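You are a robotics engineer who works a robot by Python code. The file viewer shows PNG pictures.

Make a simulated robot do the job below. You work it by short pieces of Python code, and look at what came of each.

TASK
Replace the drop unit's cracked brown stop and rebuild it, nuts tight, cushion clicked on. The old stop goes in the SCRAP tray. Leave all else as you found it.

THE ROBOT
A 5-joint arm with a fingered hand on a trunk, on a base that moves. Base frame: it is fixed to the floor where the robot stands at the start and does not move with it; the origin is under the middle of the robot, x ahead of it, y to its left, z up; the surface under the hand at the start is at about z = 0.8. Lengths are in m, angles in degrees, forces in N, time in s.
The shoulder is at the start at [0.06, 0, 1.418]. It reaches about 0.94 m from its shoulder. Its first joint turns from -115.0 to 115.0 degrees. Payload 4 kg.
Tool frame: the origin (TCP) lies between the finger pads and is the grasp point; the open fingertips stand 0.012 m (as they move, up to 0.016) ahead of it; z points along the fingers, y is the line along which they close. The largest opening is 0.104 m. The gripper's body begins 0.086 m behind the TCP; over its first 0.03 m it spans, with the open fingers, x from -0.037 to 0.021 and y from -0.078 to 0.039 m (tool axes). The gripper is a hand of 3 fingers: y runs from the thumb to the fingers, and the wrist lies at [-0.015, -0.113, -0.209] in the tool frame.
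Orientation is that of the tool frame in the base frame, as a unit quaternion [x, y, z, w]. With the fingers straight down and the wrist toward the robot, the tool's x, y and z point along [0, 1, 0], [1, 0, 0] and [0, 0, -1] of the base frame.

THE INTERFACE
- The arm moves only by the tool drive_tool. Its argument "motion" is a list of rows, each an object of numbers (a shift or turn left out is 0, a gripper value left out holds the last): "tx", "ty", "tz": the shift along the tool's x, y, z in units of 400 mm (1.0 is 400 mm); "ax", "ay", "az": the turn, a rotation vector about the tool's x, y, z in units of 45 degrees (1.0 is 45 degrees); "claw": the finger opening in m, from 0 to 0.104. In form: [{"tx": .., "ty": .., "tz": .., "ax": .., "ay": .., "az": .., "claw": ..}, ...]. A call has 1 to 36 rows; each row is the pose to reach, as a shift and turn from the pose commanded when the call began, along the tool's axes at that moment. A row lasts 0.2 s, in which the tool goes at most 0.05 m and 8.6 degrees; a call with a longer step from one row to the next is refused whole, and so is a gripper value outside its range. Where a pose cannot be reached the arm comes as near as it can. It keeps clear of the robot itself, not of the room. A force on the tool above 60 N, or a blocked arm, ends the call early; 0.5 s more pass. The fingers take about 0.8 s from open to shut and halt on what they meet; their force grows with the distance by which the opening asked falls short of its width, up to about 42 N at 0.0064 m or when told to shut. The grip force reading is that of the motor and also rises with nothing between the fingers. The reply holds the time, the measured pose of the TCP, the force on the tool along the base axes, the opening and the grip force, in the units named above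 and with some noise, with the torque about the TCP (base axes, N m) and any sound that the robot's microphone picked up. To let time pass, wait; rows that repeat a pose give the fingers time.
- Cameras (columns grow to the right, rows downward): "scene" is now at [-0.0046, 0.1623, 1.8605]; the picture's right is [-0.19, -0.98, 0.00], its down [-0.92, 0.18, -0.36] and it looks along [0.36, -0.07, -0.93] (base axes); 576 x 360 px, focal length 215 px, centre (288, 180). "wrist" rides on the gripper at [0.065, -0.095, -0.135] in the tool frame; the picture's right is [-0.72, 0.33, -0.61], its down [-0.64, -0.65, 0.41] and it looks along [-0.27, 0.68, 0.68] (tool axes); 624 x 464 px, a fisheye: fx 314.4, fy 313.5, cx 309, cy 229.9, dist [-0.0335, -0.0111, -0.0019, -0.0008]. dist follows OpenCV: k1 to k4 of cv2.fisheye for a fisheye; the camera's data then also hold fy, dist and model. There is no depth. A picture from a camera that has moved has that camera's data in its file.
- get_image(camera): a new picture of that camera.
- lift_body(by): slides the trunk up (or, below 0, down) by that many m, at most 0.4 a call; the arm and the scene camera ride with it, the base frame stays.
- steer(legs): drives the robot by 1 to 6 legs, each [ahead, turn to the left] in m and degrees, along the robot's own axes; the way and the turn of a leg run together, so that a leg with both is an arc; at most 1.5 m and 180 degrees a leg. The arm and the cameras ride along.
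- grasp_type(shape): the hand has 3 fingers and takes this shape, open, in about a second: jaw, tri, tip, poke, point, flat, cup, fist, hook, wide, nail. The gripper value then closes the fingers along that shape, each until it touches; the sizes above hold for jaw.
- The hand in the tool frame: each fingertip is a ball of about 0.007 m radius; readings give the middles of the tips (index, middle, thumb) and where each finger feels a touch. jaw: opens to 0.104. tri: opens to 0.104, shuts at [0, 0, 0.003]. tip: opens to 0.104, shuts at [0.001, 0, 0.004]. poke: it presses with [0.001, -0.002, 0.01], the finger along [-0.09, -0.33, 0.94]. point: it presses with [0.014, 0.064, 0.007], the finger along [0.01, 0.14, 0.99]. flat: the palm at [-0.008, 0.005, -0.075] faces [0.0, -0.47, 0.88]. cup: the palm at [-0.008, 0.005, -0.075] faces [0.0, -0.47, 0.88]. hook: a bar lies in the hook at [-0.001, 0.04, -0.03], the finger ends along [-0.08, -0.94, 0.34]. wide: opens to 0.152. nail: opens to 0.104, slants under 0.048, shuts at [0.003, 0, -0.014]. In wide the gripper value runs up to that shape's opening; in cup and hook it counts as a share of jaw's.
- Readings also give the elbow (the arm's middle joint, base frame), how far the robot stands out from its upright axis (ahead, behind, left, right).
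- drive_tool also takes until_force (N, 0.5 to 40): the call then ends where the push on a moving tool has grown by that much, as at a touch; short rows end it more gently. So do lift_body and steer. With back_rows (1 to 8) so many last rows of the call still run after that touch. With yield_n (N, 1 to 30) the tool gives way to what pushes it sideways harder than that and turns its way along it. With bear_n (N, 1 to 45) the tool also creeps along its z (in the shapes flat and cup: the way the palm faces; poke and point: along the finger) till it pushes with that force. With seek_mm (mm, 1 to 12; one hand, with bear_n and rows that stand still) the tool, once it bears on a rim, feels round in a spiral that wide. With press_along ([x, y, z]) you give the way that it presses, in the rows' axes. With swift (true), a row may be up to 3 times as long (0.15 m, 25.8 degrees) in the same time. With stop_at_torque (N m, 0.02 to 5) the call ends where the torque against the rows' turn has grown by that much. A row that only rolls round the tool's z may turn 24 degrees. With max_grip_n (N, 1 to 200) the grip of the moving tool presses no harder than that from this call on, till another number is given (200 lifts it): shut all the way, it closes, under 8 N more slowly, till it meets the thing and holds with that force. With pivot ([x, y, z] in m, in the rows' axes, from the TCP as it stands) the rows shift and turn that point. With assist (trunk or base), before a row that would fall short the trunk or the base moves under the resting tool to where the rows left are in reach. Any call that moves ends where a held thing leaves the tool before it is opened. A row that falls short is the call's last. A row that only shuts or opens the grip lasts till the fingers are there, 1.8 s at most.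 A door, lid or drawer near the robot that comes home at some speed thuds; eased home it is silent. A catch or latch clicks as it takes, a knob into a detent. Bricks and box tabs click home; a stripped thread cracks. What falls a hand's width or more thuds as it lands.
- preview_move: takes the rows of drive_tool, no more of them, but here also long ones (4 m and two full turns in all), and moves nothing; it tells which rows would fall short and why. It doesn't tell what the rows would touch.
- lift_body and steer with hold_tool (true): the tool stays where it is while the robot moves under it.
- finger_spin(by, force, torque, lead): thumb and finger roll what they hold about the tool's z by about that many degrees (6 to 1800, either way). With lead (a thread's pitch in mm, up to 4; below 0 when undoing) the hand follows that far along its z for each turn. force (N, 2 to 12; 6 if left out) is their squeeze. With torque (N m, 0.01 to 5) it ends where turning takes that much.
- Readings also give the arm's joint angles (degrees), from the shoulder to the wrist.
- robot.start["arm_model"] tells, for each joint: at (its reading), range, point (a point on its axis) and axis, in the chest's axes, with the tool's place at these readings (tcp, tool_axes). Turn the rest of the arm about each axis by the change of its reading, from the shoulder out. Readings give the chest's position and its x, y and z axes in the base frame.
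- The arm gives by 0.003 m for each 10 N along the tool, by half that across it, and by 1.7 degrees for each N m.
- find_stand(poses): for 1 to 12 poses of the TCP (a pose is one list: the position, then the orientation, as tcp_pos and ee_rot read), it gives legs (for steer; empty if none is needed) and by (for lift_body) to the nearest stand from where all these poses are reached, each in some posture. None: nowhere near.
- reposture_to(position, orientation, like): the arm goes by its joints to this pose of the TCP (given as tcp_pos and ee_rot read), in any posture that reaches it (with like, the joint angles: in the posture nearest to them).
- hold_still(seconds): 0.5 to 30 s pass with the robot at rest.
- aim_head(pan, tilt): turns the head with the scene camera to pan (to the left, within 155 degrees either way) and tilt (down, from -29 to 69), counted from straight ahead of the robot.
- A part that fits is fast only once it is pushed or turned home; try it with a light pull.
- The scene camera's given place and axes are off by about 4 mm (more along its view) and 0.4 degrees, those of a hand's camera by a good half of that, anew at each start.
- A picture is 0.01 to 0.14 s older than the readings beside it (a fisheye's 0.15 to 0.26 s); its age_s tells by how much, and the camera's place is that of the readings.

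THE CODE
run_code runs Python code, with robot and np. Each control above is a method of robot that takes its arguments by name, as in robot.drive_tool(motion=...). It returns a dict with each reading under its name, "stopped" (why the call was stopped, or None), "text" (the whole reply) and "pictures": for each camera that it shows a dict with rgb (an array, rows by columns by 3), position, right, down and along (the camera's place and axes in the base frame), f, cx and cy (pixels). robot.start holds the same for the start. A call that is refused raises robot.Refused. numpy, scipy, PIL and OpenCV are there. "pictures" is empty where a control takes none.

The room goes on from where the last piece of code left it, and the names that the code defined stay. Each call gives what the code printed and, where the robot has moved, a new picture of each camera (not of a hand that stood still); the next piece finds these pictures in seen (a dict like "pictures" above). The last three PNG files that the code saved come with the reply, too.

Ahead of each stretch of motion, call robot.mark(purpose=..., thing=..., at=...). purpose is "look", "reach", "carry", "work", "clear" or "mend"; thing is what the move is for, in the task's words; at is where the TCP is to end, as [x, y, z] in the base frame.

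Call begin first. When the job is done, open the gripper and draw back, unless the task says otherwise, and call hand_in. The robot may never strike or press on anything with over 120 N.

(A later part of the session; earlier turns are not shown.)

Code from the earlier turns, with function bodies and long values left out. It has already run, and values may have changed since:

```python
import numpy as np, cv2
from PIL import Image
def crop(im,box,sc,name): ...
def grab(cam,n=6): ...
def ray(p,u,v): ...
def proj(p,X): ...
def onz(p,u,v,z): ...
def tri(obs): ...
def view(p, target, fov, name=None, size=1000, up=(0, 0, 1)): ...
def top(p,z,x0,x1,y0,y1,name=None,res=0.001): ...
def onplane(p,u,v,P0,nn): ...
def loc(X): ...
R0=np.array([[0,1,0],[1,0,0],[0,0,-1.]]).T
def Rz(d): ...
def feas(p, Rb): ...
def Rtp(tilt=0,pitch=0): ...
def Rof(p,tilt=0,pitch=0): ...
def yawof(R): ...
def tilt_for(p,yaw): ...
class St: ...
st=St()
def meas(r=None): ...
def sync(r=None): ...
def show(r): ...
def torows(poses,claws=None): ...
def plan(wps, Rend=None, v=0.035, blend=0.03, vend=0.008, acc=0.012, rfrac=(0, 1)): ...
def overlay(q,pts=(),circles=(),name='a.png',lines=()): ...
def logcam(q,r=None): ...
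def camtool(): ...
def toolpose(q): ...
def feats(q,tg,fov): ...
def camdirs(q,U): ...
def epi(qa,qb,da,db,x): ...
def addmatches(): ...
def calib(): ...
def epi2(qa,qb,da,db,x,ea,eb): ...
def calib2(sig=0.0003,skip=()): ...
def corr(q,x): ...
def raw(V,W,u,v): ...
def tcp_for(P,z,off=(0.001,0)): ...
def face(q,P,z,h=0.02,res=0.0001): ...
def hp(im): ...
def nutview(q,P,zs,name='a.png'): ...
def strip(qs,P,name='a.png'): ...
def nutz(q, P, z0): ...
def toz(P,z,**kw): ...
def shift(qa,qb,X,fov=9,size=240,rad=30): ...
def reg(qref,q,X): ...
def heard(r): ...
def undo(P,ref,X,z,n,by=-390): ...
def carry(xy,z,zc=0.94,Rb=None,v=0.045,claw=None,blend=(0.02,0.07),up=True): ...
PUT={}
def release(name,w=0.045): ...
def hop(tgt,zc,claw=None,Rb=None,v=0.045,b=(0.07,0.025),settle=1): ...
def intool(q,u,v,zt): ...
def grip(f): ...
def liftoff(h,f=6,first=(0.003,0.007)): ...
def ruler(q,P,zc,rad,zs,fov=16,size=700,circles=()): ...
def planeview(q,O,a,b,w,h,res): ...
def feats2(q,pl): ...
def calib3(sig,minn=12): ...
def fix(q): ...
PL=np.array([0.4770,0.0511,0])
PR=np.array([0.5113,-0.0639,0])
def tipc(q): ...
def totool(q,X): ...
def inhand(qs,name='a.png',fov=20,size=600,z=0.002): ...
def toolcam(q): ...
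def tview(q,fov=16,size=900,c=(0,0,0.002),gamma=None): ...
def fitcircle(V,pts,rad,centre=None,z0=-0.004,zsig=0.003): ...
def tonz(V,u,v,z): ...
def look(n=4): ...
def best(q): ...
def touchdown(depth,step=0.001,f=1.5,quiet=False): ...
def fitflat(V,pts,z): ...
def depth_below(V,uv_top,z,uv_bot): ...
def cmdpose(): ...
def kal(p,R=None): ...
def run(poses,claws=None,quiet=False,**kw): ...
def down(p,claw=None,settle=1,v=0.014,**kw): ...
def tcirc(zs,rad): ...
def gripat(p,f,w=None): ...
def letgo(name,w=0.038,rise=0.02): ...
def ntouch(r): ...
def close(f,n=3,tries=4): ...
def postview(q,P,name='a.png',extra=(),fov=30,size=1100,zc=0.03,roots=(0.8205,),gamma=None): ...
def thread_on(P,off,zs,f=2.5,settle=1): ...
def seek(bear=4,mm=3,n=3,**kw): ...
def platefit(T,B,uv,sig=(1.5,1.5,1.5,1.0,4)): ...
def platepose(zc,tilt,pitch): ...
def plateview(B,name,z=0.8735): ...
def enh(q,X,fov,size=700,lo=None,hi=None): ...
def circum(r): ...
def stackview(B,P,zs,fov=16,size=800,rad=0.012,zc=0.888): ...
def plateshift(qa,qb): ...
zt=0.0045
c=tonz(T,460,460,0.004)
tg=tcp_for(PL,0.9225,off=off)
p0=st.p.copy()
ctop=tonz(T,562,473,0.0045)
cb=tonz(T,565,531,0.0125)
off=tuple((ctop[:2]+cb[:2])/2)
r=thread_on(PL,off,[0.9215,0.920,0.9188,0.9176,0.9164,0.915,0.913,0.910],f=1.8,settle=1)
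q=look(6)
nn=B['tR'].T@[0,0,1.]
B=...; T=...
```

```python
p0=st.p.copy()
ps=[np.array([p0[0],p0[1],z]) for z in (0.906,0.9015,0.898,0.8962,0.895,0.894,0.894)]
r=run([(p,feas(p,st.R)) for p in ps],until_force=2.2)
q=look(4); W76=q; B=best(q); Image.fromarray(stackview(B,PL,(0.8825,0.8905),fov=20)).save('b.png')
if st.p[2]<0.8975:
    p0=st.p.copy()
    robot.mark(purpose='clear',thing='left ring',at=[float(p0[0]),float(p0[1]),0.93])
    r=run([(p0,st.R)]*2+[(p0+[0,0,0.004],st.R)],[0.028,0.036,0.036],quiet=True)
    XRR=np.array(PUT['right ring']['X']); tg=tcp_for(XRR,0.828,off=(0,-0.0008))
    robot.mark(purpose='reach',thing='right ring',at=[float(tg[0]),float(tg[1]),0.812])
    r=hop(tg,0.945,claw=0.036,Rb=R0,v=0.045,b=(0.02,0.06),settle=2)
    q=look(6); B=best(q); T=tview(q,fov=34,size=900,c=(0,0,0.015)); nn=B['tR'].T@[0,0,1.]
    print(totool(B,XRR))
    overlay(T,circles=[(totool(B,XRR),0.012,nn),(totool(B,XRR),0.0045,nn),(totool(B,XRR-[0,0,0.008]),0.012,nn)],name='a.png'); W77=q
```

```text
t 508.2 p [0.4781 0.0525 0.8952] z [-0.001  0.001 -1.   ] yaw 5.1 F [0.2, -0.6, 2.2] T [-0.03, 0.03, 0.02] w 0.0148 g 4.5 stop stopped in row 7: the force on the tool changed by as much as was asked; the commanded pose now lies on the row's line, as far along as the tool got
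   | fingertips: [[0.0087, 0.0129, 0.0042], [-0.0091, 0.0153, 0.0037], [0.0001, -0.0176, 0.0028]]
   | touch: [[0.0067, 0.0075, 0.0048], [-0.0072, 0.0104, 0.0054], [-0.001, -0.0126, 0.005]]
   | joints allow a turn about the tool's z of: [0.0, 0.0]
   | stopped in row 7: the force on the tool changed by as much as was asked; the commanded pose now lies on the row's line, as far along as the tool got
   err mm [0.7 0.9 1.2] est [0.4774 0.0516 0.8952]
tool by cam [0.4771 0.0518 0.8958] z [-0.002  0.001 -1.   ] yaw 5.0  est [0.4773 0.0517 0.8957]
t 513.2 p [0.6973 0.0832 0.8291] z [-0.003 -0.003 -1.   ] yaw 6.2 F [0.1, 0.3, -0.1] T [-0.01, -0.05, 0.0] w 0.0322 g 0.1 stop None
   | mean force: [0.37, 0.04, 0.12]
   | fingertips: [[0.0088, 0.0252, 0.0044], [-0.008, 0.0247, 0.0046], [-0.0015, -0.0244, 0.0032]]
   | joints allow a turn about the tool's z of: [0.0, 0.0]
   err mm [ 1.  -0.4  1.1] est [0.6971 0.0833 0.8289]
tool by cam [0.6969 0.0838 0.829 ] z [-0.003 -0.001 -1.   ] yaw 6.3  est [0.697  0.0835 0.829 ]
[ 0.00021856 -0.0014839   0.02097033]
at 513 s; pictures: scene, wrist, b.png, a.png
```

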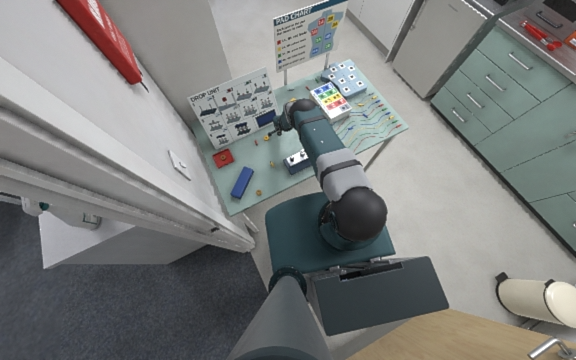

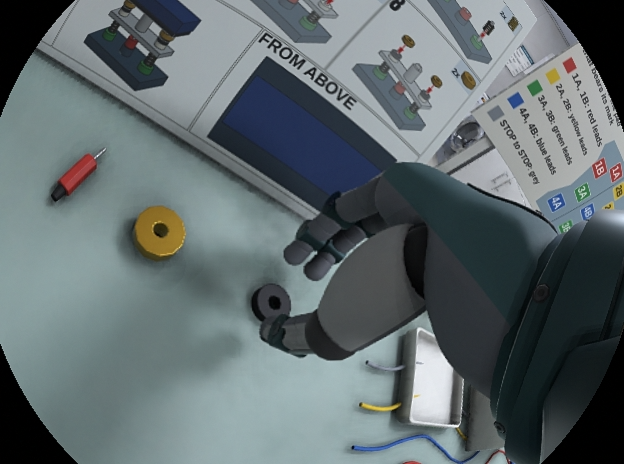

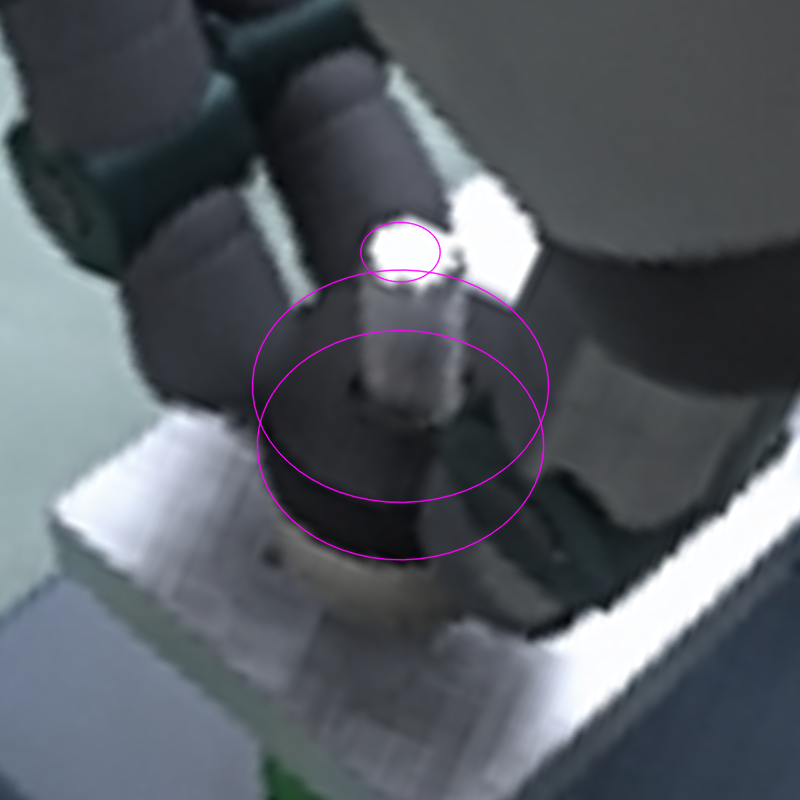

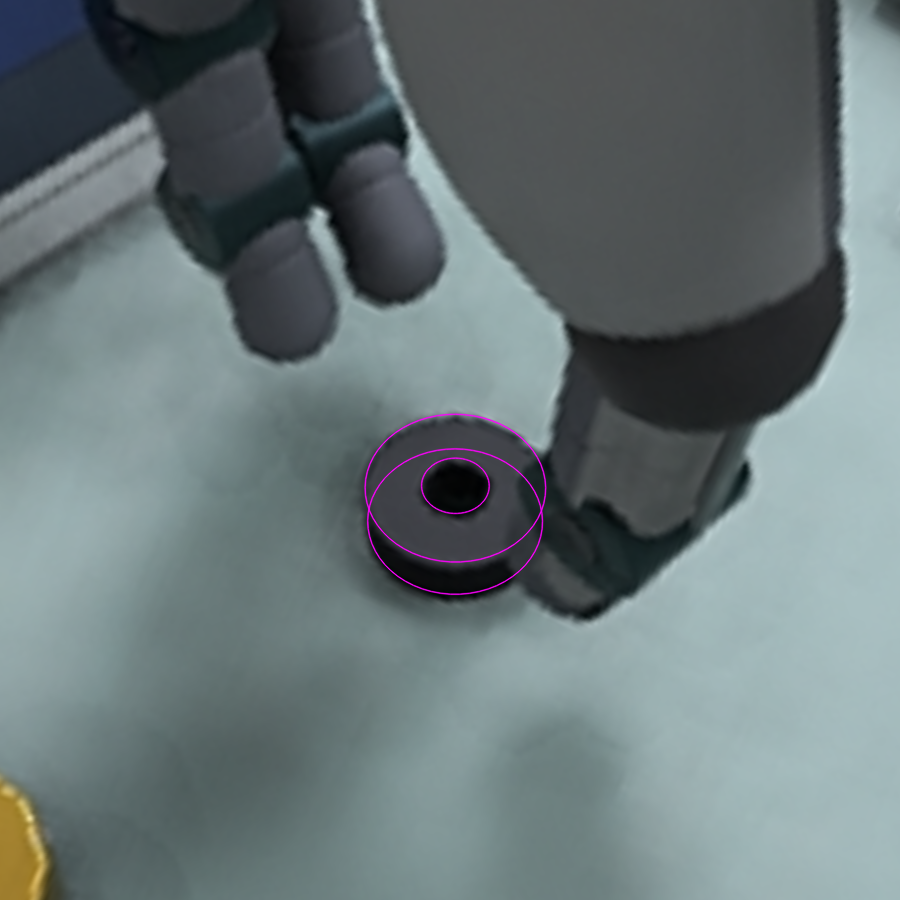

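```python
ct=tonz(T,456,487,totool(B,XRR)[2]); Xw=B['tp']+B['tR']@ct; print(np.round(Xw,4))
XNR=np.array([0.672,0.162,0.814]); Vn=view(B,XNR,20,size=700); overlay(Vn,circles=[(XNR,0.0145),(XNR,0.004)],name='b.png'); Bn=B
ps=[tcp_for(Xw,z,off=(0,-0.0005)) for z in (0.824,0.819,0.8155,0.8142,0.8133,0.8125,0.8117,0.811,0.8103)]
r=run([(p,feas(p,st.R)) for p in ps],[0.032]*len(ps),until_force=1.5)
r=close(5)
q=look(4); B=best(q); T=tview(q,fov=22,size=900,c=(0,0,0.004),gamma=(0.6,200)); nn=B['tR'].T@[0,0,1.]
zt=0.0045
overlay(T,circles=[(np.array([0,-0.001,zt]),0.012,nn),(np.array([0,-0.001,zt]),0.0045,nn)],name='a.png'); print(circum(st.last))
```

```text
[0.6951 0.0836 0.808 ]
t 515.1 p [0.6953 0.0847 0.8124] z [-0.003 -0.    -1.   ] yaw 6.2 F [-0.5, -0.1, 0.0] T [0.01, -0.01, -0.01] w 0.032 g 0.0 stop stopped in row 7: the force on the tool changed by as much as was asked; the commanded pose now lies on the row's line, as far along as the tool got
   | fingertips: [[0.009, 0.0231, 0.0032], [-0.0085, 0.0227, 0.0042], [-0.0004, -0.0245, 0.0033]]
   | touch: [-, -, [0.0041, -0.0282, 0.0125]]
   | joints allow a turn about the tool's z of: [0.0, 0.0]
   | stopped in row 7: the force on the tool changed by as much as was asked; the commanded pose now lies on the row's line, as far along as the tool got
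   err mm [-0.3  1.1  2.1] est [0.6956 0.0836 0.8124]
t 516.7 p [0.6953 0.0847 0.8128] z [-0.003 -0.    -1.   ] yaw 6.2 F [0.5, -0.9, 1.8] T [0.04, 0.0, 0.02] w 0.0157 g 3.8 stop None
   | mean force: [-0.21, 0.13, 0.93]
   | fingertips: [[0.0089, 0.0143, 0.0042], [-0.008, 0.0163, 0.0033], [-0.0005, -0.0184, 0.0028]]
   | touch: [[0.0051, 0.0105, 0.0046], [-0.0056, 0.0114, 0.0051], [0.0004, -0.0118, 0.0045]]
   | joints allow a turn about the tool's z of: [0.0, 0.0]
tool by cam [0.6959 0.0847 0.8112] z [-0.003  0.    -1.   ] yaw 6.22  est [0.6957 0.0841 0.8113]
(array([-1.4, -0.4]), np.float64(18.0))
at 517 s; pictures: scene, wrist, b.png, a.png
```

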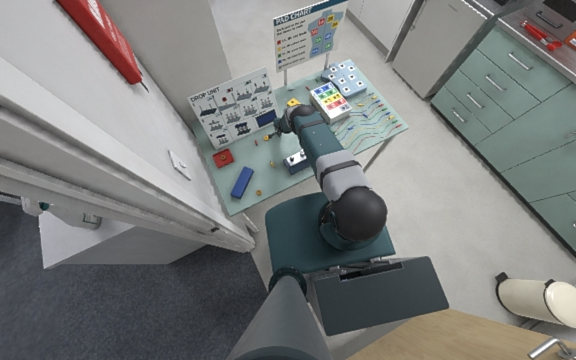

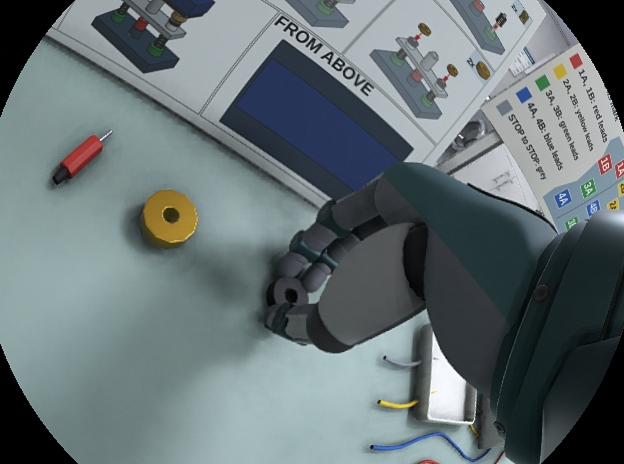

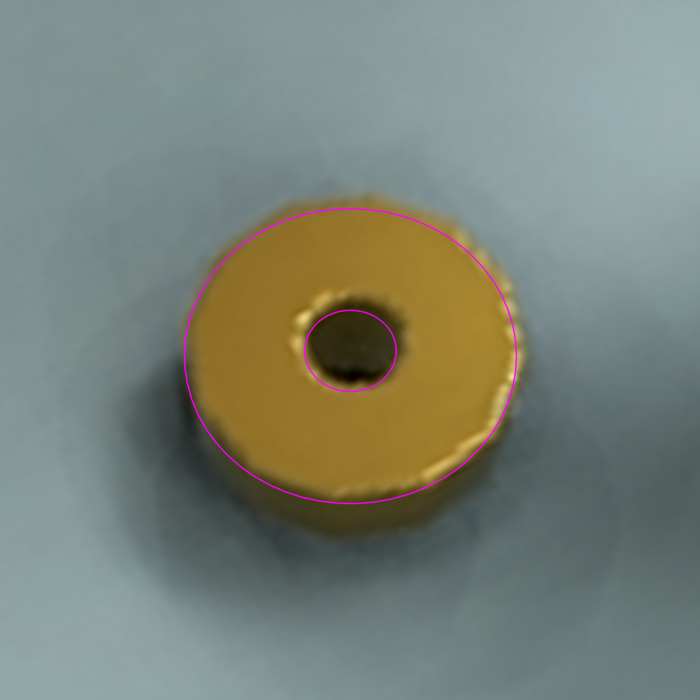

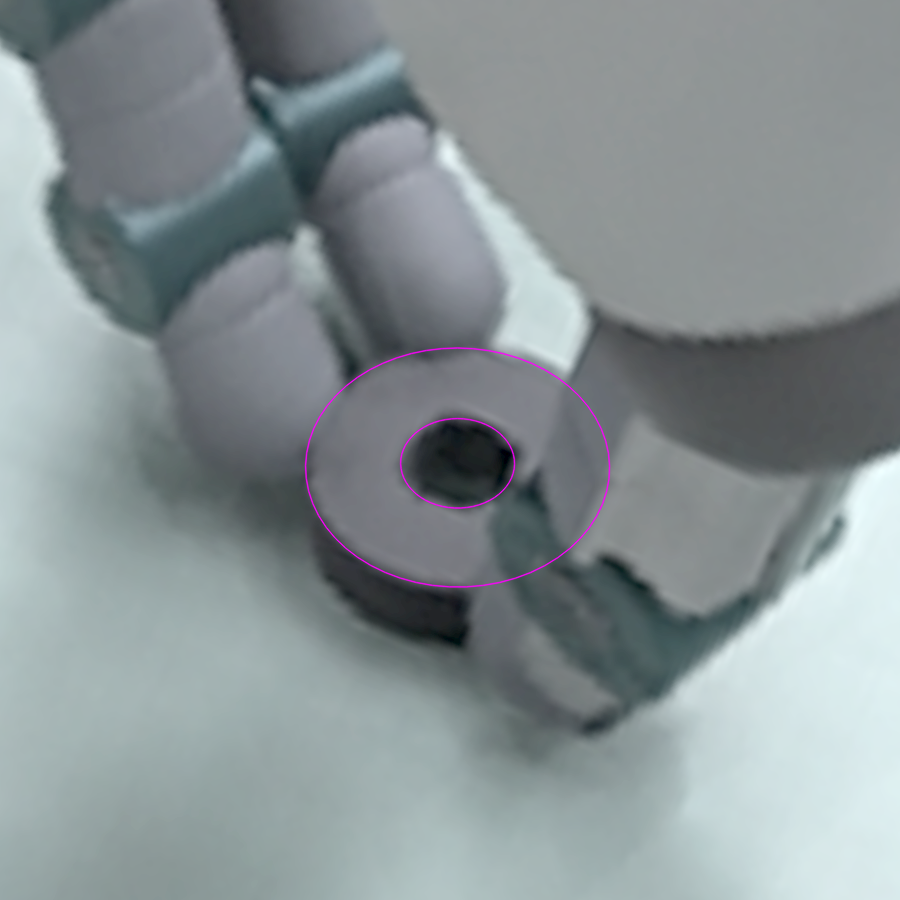

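```python
XNR=onz(Vn,354,343,0.814); print('right nut',np.round(XNR,4))
c=tonz(T,461,462,0.0042); print(c); off=(-0.0003,-0.001)
tg=tcp_for(PR,0.9225,off=off)
robot.mark(purpose='carry',thing='right ring',at=[float(v) for v in tcp_for(PR,0.895,off=off)])
p0=st.p.copy(); r=run([(p0+[0,0,z],st.R) for z in (0.002,0.005,0.010)],quiet=True); print(ntouch(r),r['gripper_width'],r['stopped'])
if ntouch(r)==3 and r['gripper_width']>0.012:
    r=hop(tg,0.948,Rb=R0,v=0.038,b=(0.08,0.02),settle=2)
q=look(6); B=best(q); nn=B['tR'].T@[0,0,1.]; W78=q
T,B=postview(q,PR,'a.png',extra=[(c,0.012,nn),(c,0.0045,nn),(c-0.008*nn,0.012,nn)],fov=24,size=1100,zc=0.015,roots=(0.8825,),gamma=(0.7,255))
print('post top in tool',totool(B,PR+[0,0,0.9063]),circum(st.last))
Image.fromarray(stackview(B,PL,(0.8825,0.8905),fov=20)).save('b.png')
```

```text
right nut [0.6728 0.1619 0.814 ]
[-0.00012871 -0.00135737  0.0042    ]
3 0.0155 None
t 520.7 p [ 0.514  -0.0628  0.9228] z [ 0.001 -0.002 -1.   ] yaw -9.8 F [-0.1, 0.2, 0.6] T [0.0, 0.0, 0.0] w 0.0168 g 5.0 stop None
   | mean force: [0.15, -0.36, -0.15]
   | fingertips: [[0.0089, 0.0143, 0.0042], [-0.0091, 0.0138, 0.0034], [0.0014, -0.0177, 0.0027]]
   | touch: [[0.0046, 0.0097, 0.0048], [-0.0059, 0.0112, 0.0059], [0.0013, -0.0123, 0.006]]
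   | joints allow a turn about the tool's z of: [0.0, 0.0]
   err mm [1.7 1.  0.3] est [ 0.5137 -0.063   0.9228]
tool by cam [ 0.5132 -0.0632  0.9235] z [ 0.003 -0.001 -1.   ] yaw -9.75  est [ 0.5135 -0.0631  0.9231]
post top in tool [-0.00118195 -0.00207942  0.01676845] (array([ 0.3, -0.6]), np.float64(17.2))
at 521 s; pictures: scene, wrist, a.png, b.png
```

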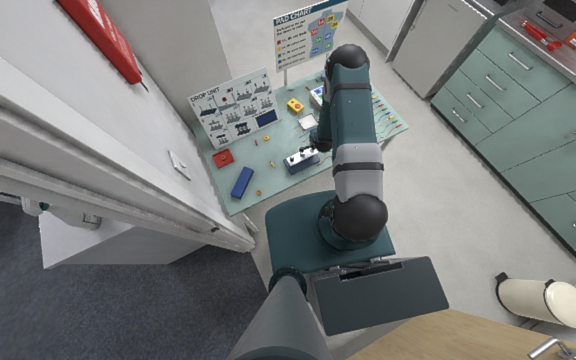

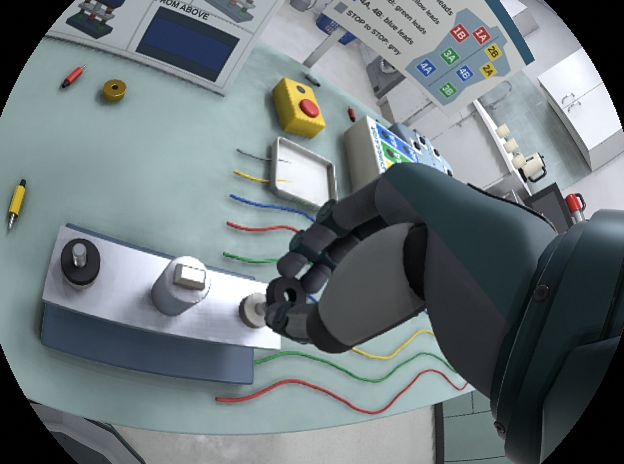

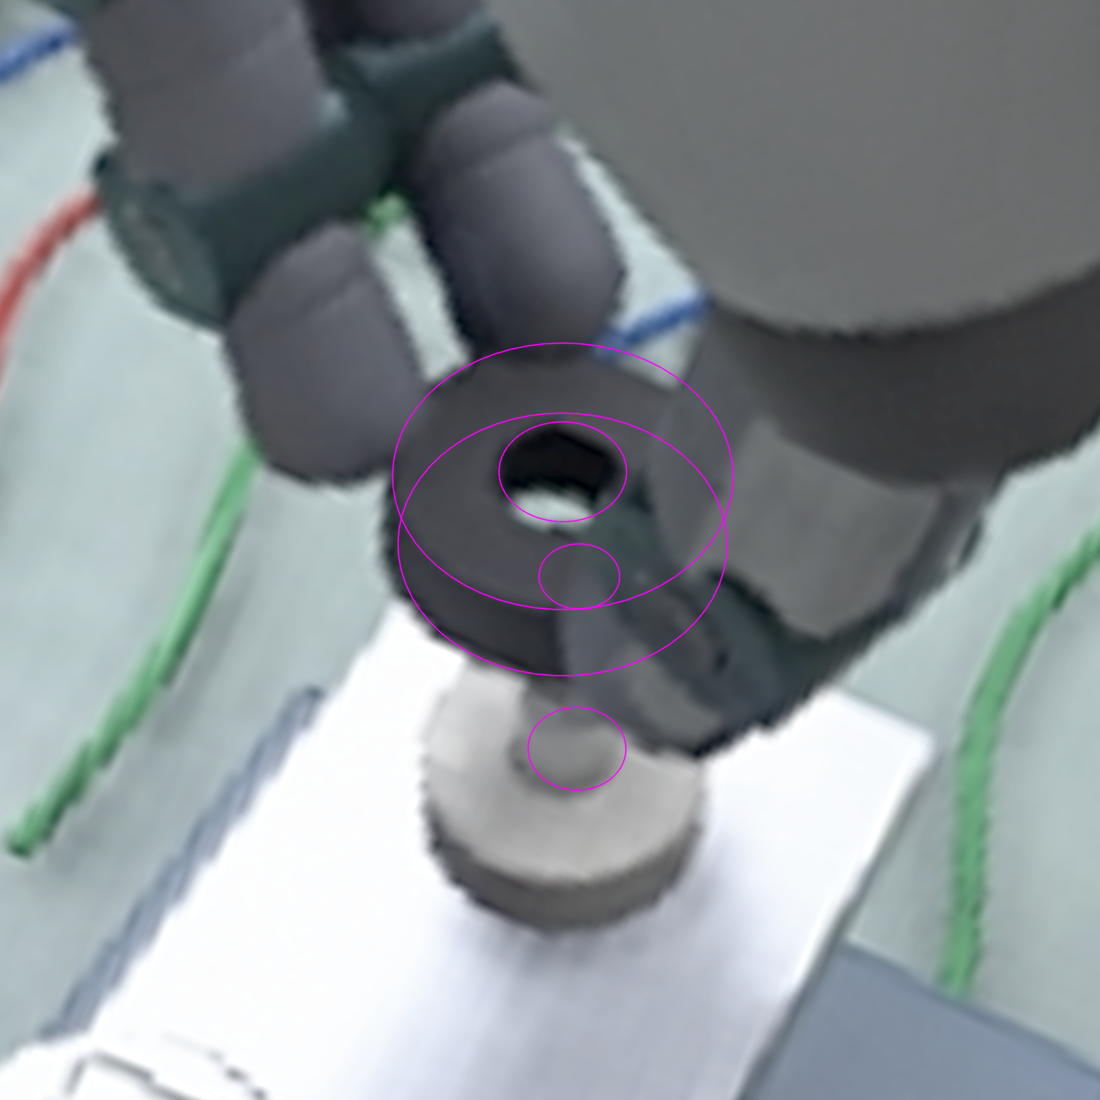

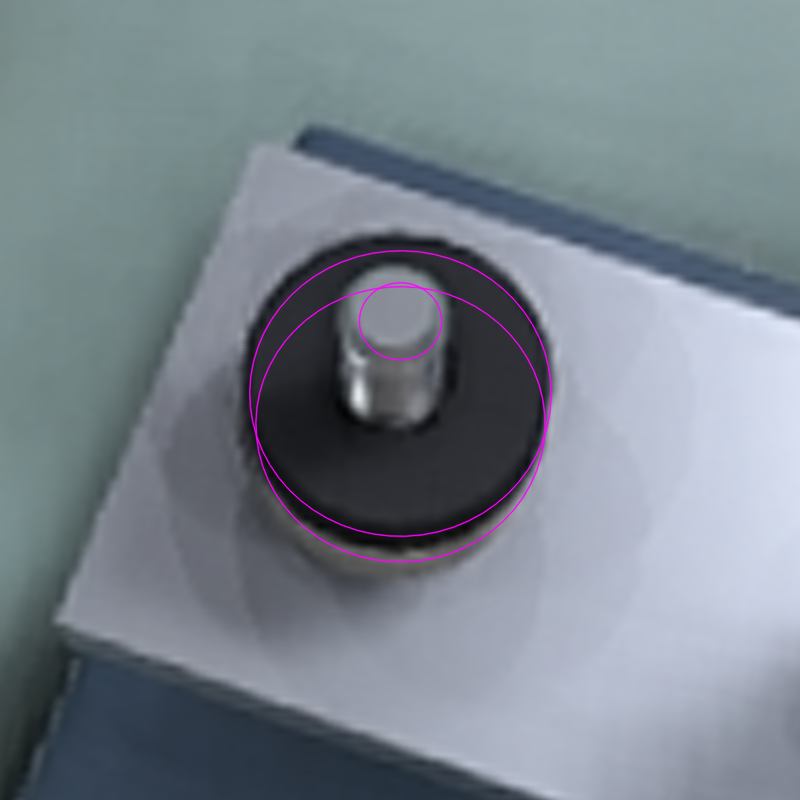

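```python
ctop=tonz(T,555,478,0.0047); cb=tonz(T,552,541,0.0127); print(np.round(ctop*1000,1),np.round(cb*1000,1))
off=tuple((ctop[:2]+cb[:2])/2); print(off)
r=thread_on(PR+np.array([0.0006,0.0003,0]),off,[0.9215,0.920,0.9188,0.9176,0.9164,0.915,0.913,0.910],f=1.8,settle=1)
q=look(6); B=best(q); nn=B['tR'].T@[0,0,1.]
T,B=postview(q,PR,'a.png',extra=[(ctop,0.012,nn),(ctop,0.0045,nn)],fov=24,size=1100,zc=0.012,roots=(0.8825,),gamma=(0.7,255))
print('post top in tool',totool(B,PR+[0,0,0.9063]))
```

```text
[ 0.5 -1.3  4.7] [ 0.4 -0.8 12.7]
(np.float64(0.00041401364960655385), np.float64(-0.0010575856794967642))
t 522.9 p [ 0.5119 -0.0663  0.915 ] z [ 0.001 -0.002 -1.   ] yaw -9.8 F [0.5, 0.4, 0.8] T [0.02, -0.01, -0.01] w 0.0148 g 5.1 stop stopped in row 8: the force on the tool changed by as much as was asked; the commanded pose now lies on the row's line, as far along as the tool got
   | fingertips: [[0.0078, 0.0112, 0.0027], [-0.0088, 0.0104, 0.0019], [0.001, -0.0097, 0.0015]]
   | joints allow a turn about the tool's z of: [0.0, 0.0]
   | stopped in row 8: the force on the tool changed by as much as was asked; the commanded pose now lies on the row's line, as far along as the tool got
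   err mm [-1.  -2.1  5. ] est [ 0.5129 -0.0642  0.915 ]
tool by cam [ 0.5122 -0.0644  0.9153] z [ 0.002 -0.003 -1.   ] yaw -9.79  est [ 0.5126 -0.0643  0.9152]
post top in tool [ 0.00018414 -0.00135294  0.00894198]
at 523 s; pictures: scene, wrist, a.png
```

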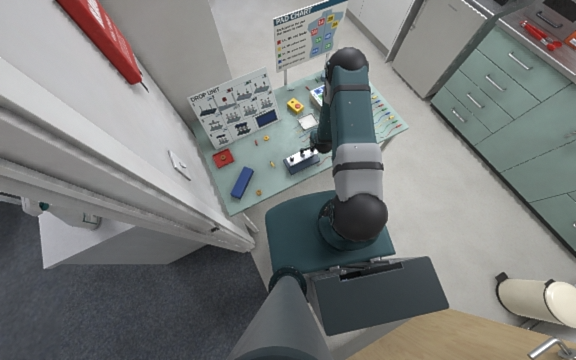

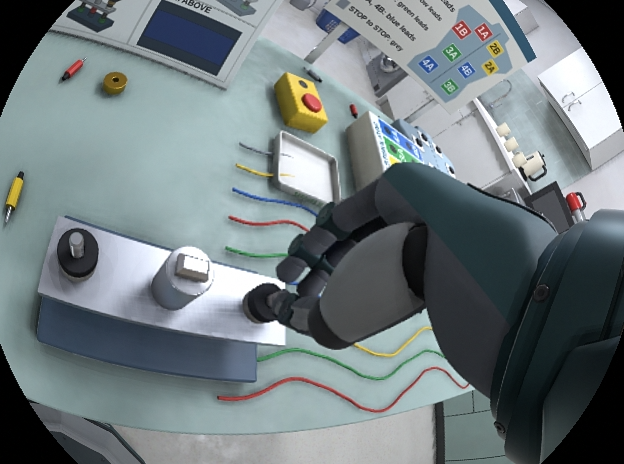

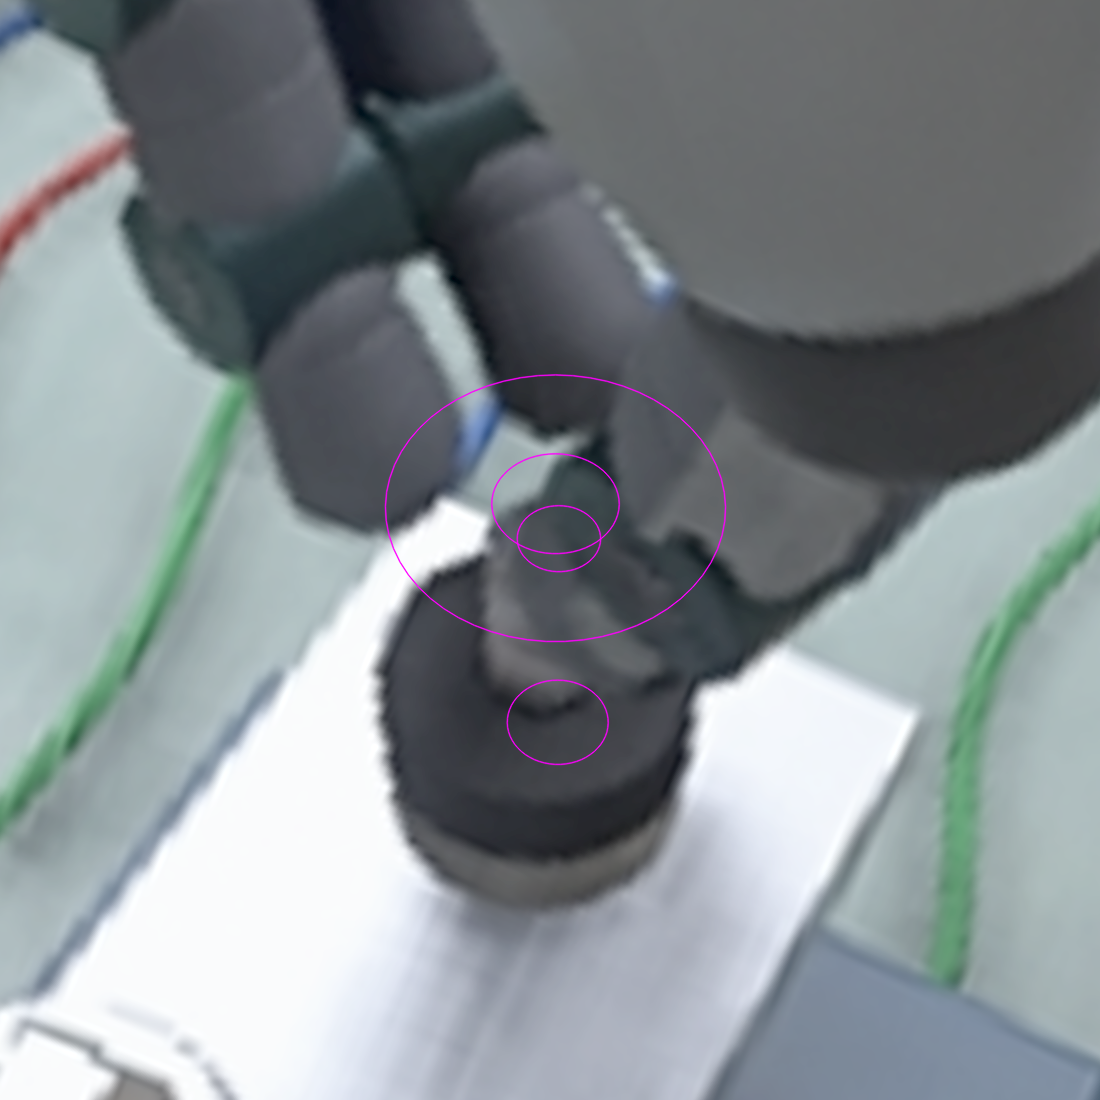

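```python
W79=q; Image.fromarray(stackview(B,PR,(0.8735,0.8825,0.8905),fov=20)).save('b.png')
p0=st.p.copy()
robot.mark(purpose='clear',thing='right ring',at=[float(p0[0]),float(p0[1]),0.945])
r=run([(p0+[0,0,0.001],st.R),(p0+[0,0,0.005],st.R)],[0.03,0.042],quiet=True)
tg=tcp_for(XNR,0.834,off=(0,-0.0008))
robot.mark(purpose='reach',thing='right nut',at=[float(tg[0]),float(tg[1]),0.8138])
r=hop(tg,0.95,claw=0.042,Rb=R0,v=0.045,b=(0.02,0.07),settle=2)
q=look(6); B=best(q); T=tview(q,fov=34,size=900,c=(0,0,0.015)); nn=B['tR'].T@[0,0,1.]
print(totool(B,XNR))
overlay(T,circles=[(totool(B,XNR),0.0145,nn),(totool(B,XNR),0.0042,nn),(totool(B,XNR-[0,0,0.011]),0.0145,nn)],name='a.png'); W80=q
```

```text
t 527.5 p [0.6712 0.1628 0.8308] z [-0.001 -0.002 -1.   ] yaw 13.6 F [0.0, 0.1, -0.2] T [0.0, 0.03, -0.02] w 0.0401 g 0.0 stop None
   | mean force: [-0.24, -0.15, -0.28]
   | fingertips: [[0.0092, 0.0275, 0.0037], [-0.009, 0.0286, 0.0043], [0.0003, -0.0293, 0.003]]
   | joints allow a turn about the tool's z of: [0.0, 0.0]
   err mm [-2.3  0.7 -3.2] est [0.6715 0.1627 0.8312]
tool by cam [0.6724 0.162  0.8315] z [-0.002 -0.001 -1.   ] yaw 13.58  est [0.6719 0.1624 0.8313]
[-0.0006337   0.00072524  0.01733069]
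at 528 s; pictures: scene, wrist, b.png, a.png
```

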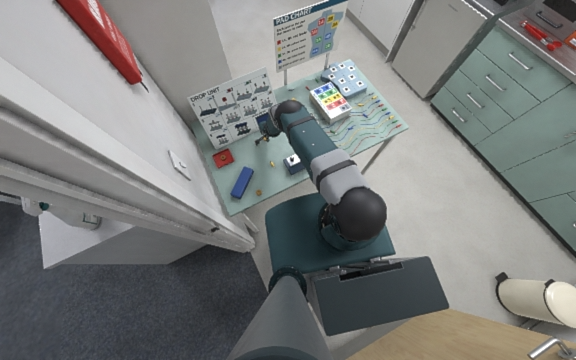

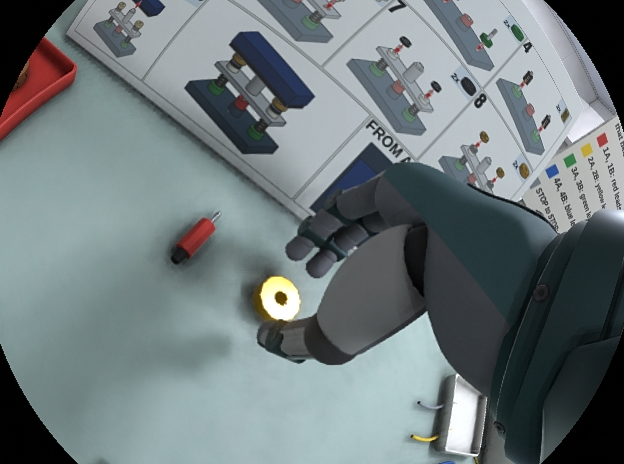

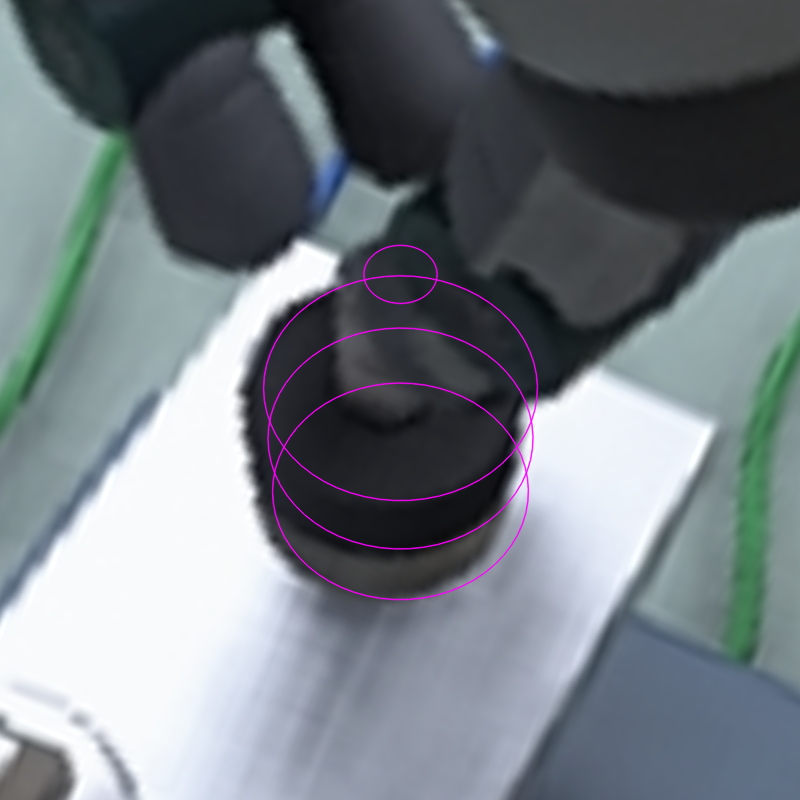

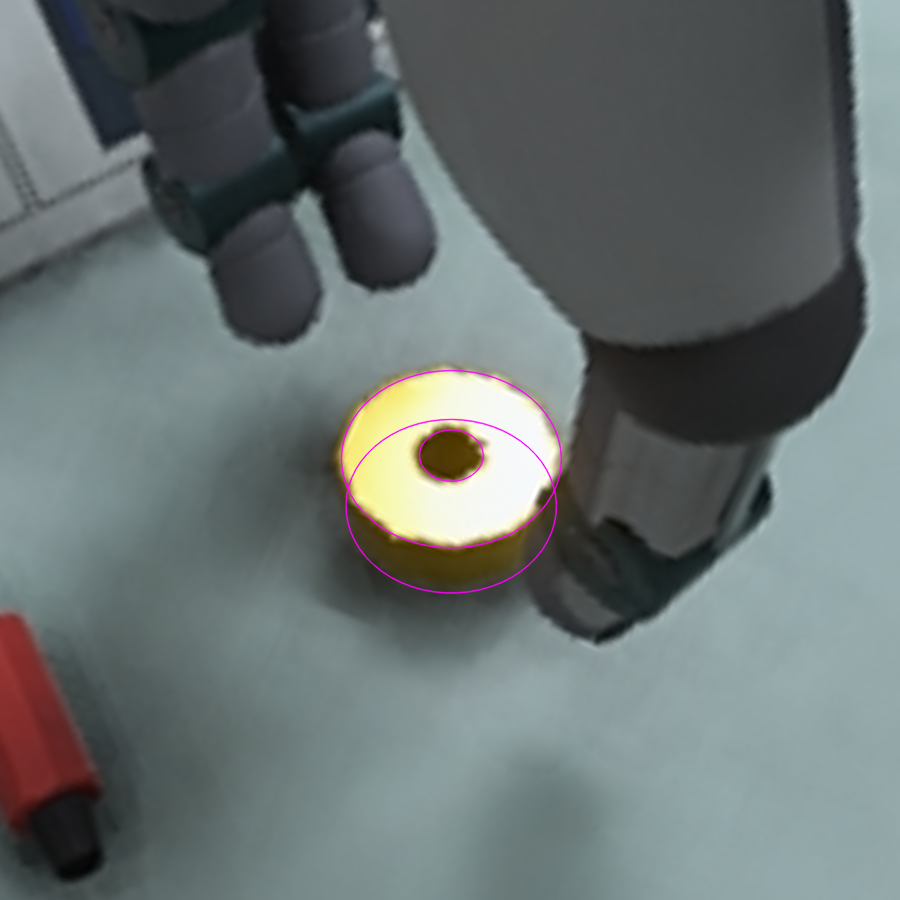

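```python
ct=tonz(T,449,454,totool(B,XNR)[2]); Xw=B['tp']+B['tR']@ct; print(np.round(Xw,4))
tg=tcp_for(Xw,0.8140,off=(0,-0.0008))
r=down(tg,0.040,settle=1)
r=close(7)
q=look(4); B=best(q); T=tview(q,fov=22,size=900,c=(0,0,0.004)); nn=B['tR'].T@[0,0,1.]
zt=st.p[2]-0.814
overlay(T,circles=[(np.array([0,-0.001,zt]),0.0145,nn),(np.array([0,-0.001,zt]),0.0042,nn)],name='a.png'); print(circum(st.last),zt)
```

```text
[0.673  0.1621 0.814 ]
t 528.5 p [0.6734 0.1626 0.8158] z [-0.002 -0.003 -1.   ] yaw 13.5 F [-0.6, 0.9, -0.9] T [0.04, 0.06, 0.02] w 0.0394 g 0.1 stop None
   | fingertips: [[0.0089, 0.0273, 0.0037], [-0.0096, 0.0263, 0.0042], [0.0003, -0.0277, 0.0029]]
   | joints allow a turn about the tool's z of: [0.0, 0.0]
   err mm [-0.3  0.3  1.8] est [0.6736 0.1624 0.8148]
t 530.0 p [0.6734 0.1626 0.8158] z [-0.002 -0.003 -1.   ] yaw 13.5 F [-0.3, 0.3, 0.7] T [-0.01, -0.02, 0.01] w 0.0221 g 5.8 stop None
   | mean force: [0.02, -0.1, 0.08]
   | fingertips: [[0.0093, 0.0161, 0.0041], [-0.0099, 0.0182, 0.0039], [0.0004, -0.0205, 0.0028]]
   | touch: [[0.007, 0.0121, 0.0039], [-0.0076, 0.0131, 0.0041], [-0.0009, -0.0144, 0.0035]]
   | joints allow a turn about the tool's z of: [0.0, 0.0]
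tool by cam [0.6732 0.1623 0.8147] z [-0.004 -0.001 -1.   ] yaw 13.45  est [0.6735 0.1624 0.8148]
(array([-2.2, -0.5]), np.float64(20.2)) 0.000767052834368176
at 530 s; pictures: scene, wrist, a.png
```

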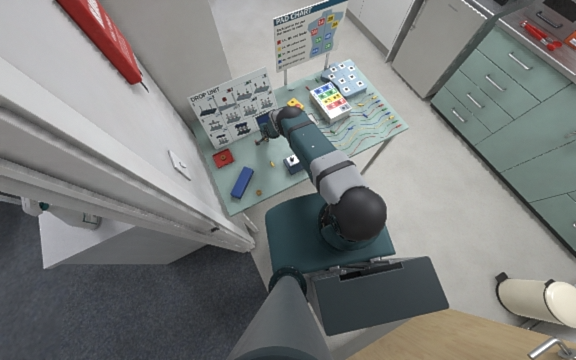

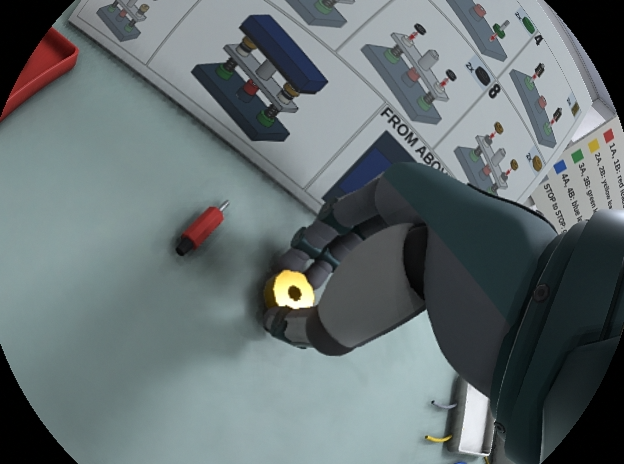

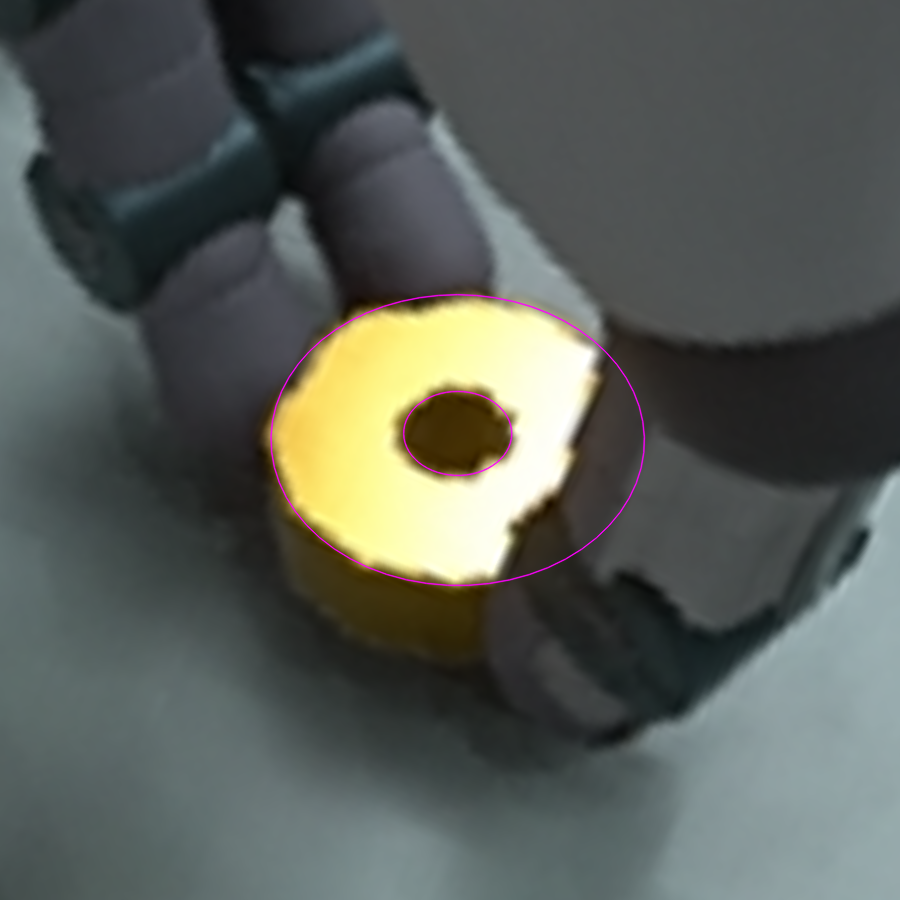

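```python
c=tonz(T,456,431,0.0008); print(c); off=(c[0],c[1])
Pc=PR+np.array([0.0005,0.0002,0])
tg=tcp_for(Pc,0.9255,off=off)
robot.mark(purpose='carry',thing='right nut',at=[float(v) for v in tcp_for(PR,0.910,off=off)])
r=hop(tg,0.955,Rb=R0,v=0.04,b=(0.08,0.02),settle=2)
q=look(6); B=best(q); nn=B['tR'].T@[0,0,1.]; W81=q
T,B=postview(q,PR,'a.png',extra=[(c,0.0145,nn),(c,0.0042,nn),(c-0.011*nn,0.0145,nn),(totool(B,PR+[0,0,0.8905]),0.012,nn),(totool(B,PR+[0,0,0.8735]),0.012,nn)],fov=24,size=1100,zc=0.018,roots=(0.8905,),gamma=(0.7,255))
print('post top in tool',totool(B,PR+[0,0,0.9063]),circum(st.last))
Image.fromarray(stackview(B,PL,(0.8825,0.8905),fov=20)).save('b.png')
```

```text
[-1.15104829e-05 -8.16004383e-04  8.00000000e-04]
t 533.4 p [ 0.5144 -0.0644  0.9268] z [ 0.003 -0.    -1.   ] yaw -9.8 F [0.6, -0.1, -0.6] T [-0.01, 0.01, -0.01] w 0.0222 g 7.0 stop None
   | mean force: [-0.16, 0.29, -0.41]
   | fingertips: [[0.0089, 0.0155, 0.0041], [-0.0099, 0.0182, 0.0039], [0.0001, -0.0195, 0.0029]]
   | touch: [[0.0057, 0.0122, 0.0044], [-0.0082, 0.0128, 0.004], [-0.0011, -0.014, 0.0035]]
   | joints allow a turn about the tool's z of: [0.0, 0.0]
   err mm [ 1.8 -0.6  1.3] est [ 0.5142 -0.0643  0.9266]
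tool by cam [ 0.515  -0.0648  0.9285] z [ 0.002  0.    -1.   ] yaw -9.89  est [ 0.5145 -0.0645  0.9275]
post top in tool [ 5.28720637e-05 -3.33089342e-03  2.11988407e-02] (array([-2.9, -0.1]), np.float64(19.6))
at 533 s; pictures: scene, wrist, a.png, b.png
```

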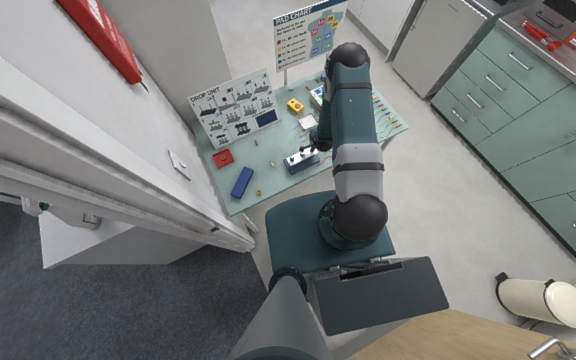

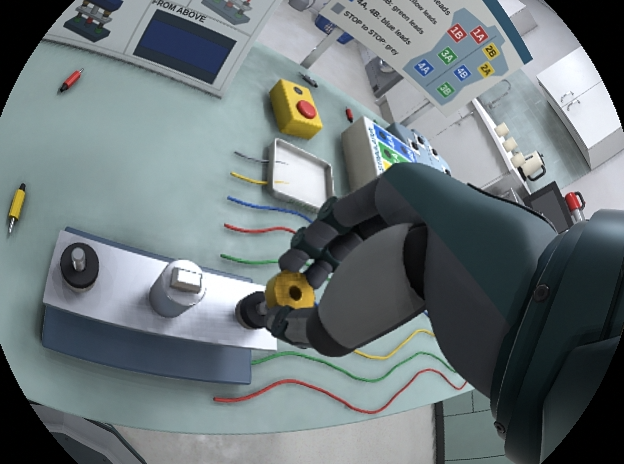

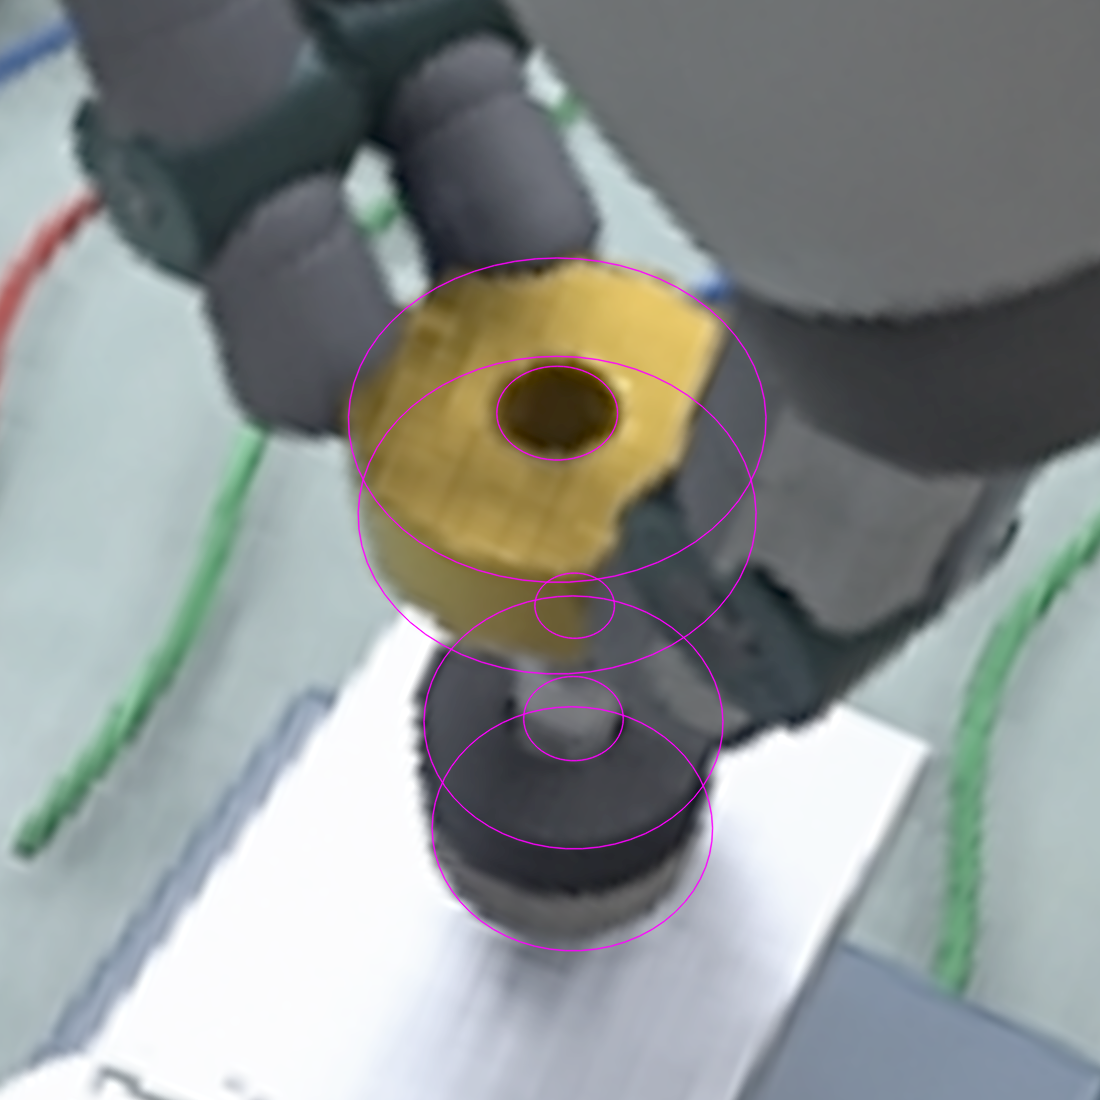

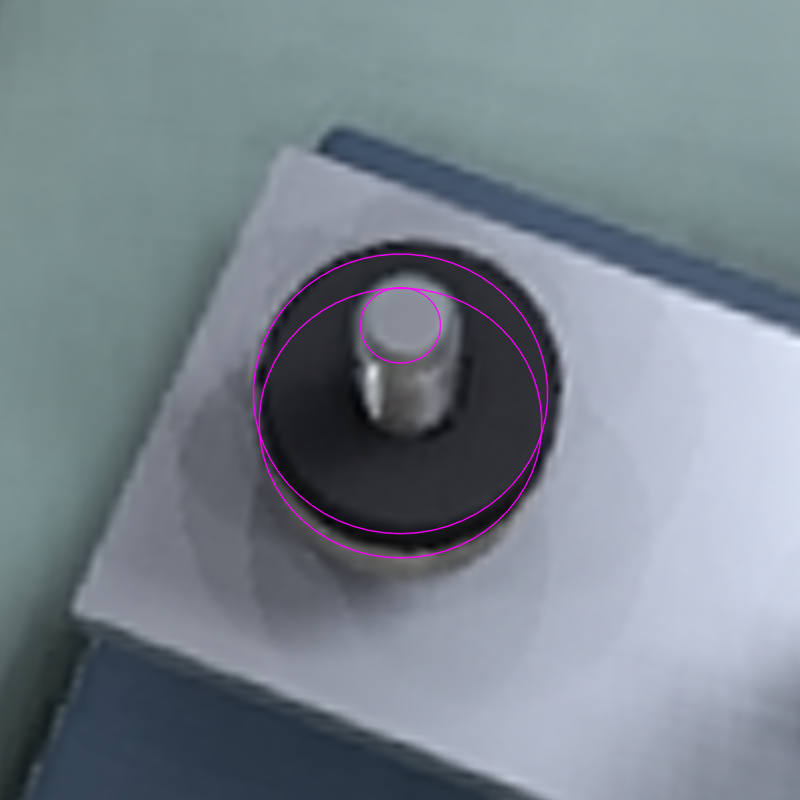

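```python
off=(-0.0002,-0.0006); Pc=PR+np.array([0.0008,0.0,0])
r=thread_on(Pc,off,[0.9255,0.9238,0.9225,0.9212,0.920,0.9188,0.917,0.915,0.913,0.9115,0.910,0.9085,0.907],f=2.0,settle=1)
q=look(6); B=best(q); nn=B['tR'].T@[0,0,1.]; W82=q
T,B=postview(q,PR,'a.png',extra=[(c,0.0145,nn),(c,0.0042,nn),(totool(B,PR+[0,0,0.8905]),0.012,nn),(totool(B,PR+[0,0,0.8735]),0.012,nn)],fov=24,size=1100,zc=0.012,roots=(),gamma=(0.7,255))
print('post top in tool',totool(B,PR+[0,0,0.9063]))
```

```text
t 536.1 p [ 0.5122 -0.0637  0.9114] z [ 0.003 -0.    -1.   ] yaw -9.8 F [-0.5, 1.3, -2.0] T [0.0, 0.0, 0.0] w 0.0222 g 7.2 stop stopped in row 11: the force on the tool changed by as much as was asked; the commanded pose now lies on the row's line, as far along as the tool got
   | fingertips: [[0.0089, 0.0155, 0.0041], [-0.0099, 0.0182, 0.0039], [0.0001, -0.0195, 0.0029]]
   | touch: [[0.0059, 0.012, 0.004], [-0.0081, 0.0135, 0.0047], [-0.0006, -0.0134, 0.0032]]
   | joints allow a turn about the tool's z of: [0.0, 0.0]
   | stopped in row 11: the force on the tool changed by as much as was asked; the commanded pose now lies on the row's line, as far along as the tool got
   err mm [-0.5  0.1  4.4] est [ 0.5127 -0.0638  0.9114]
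tool by cam [ 0.512  -0.0623  0.9117] z [ 0.002  0.001 -1.   ] yaw -9.88  est [ 0.5124 -0.0632  0.9116]
post top in tool [-0.00092308 -0.00098873  0.00531383]
at 536 s; pictures: scene, wrist, a.png
```

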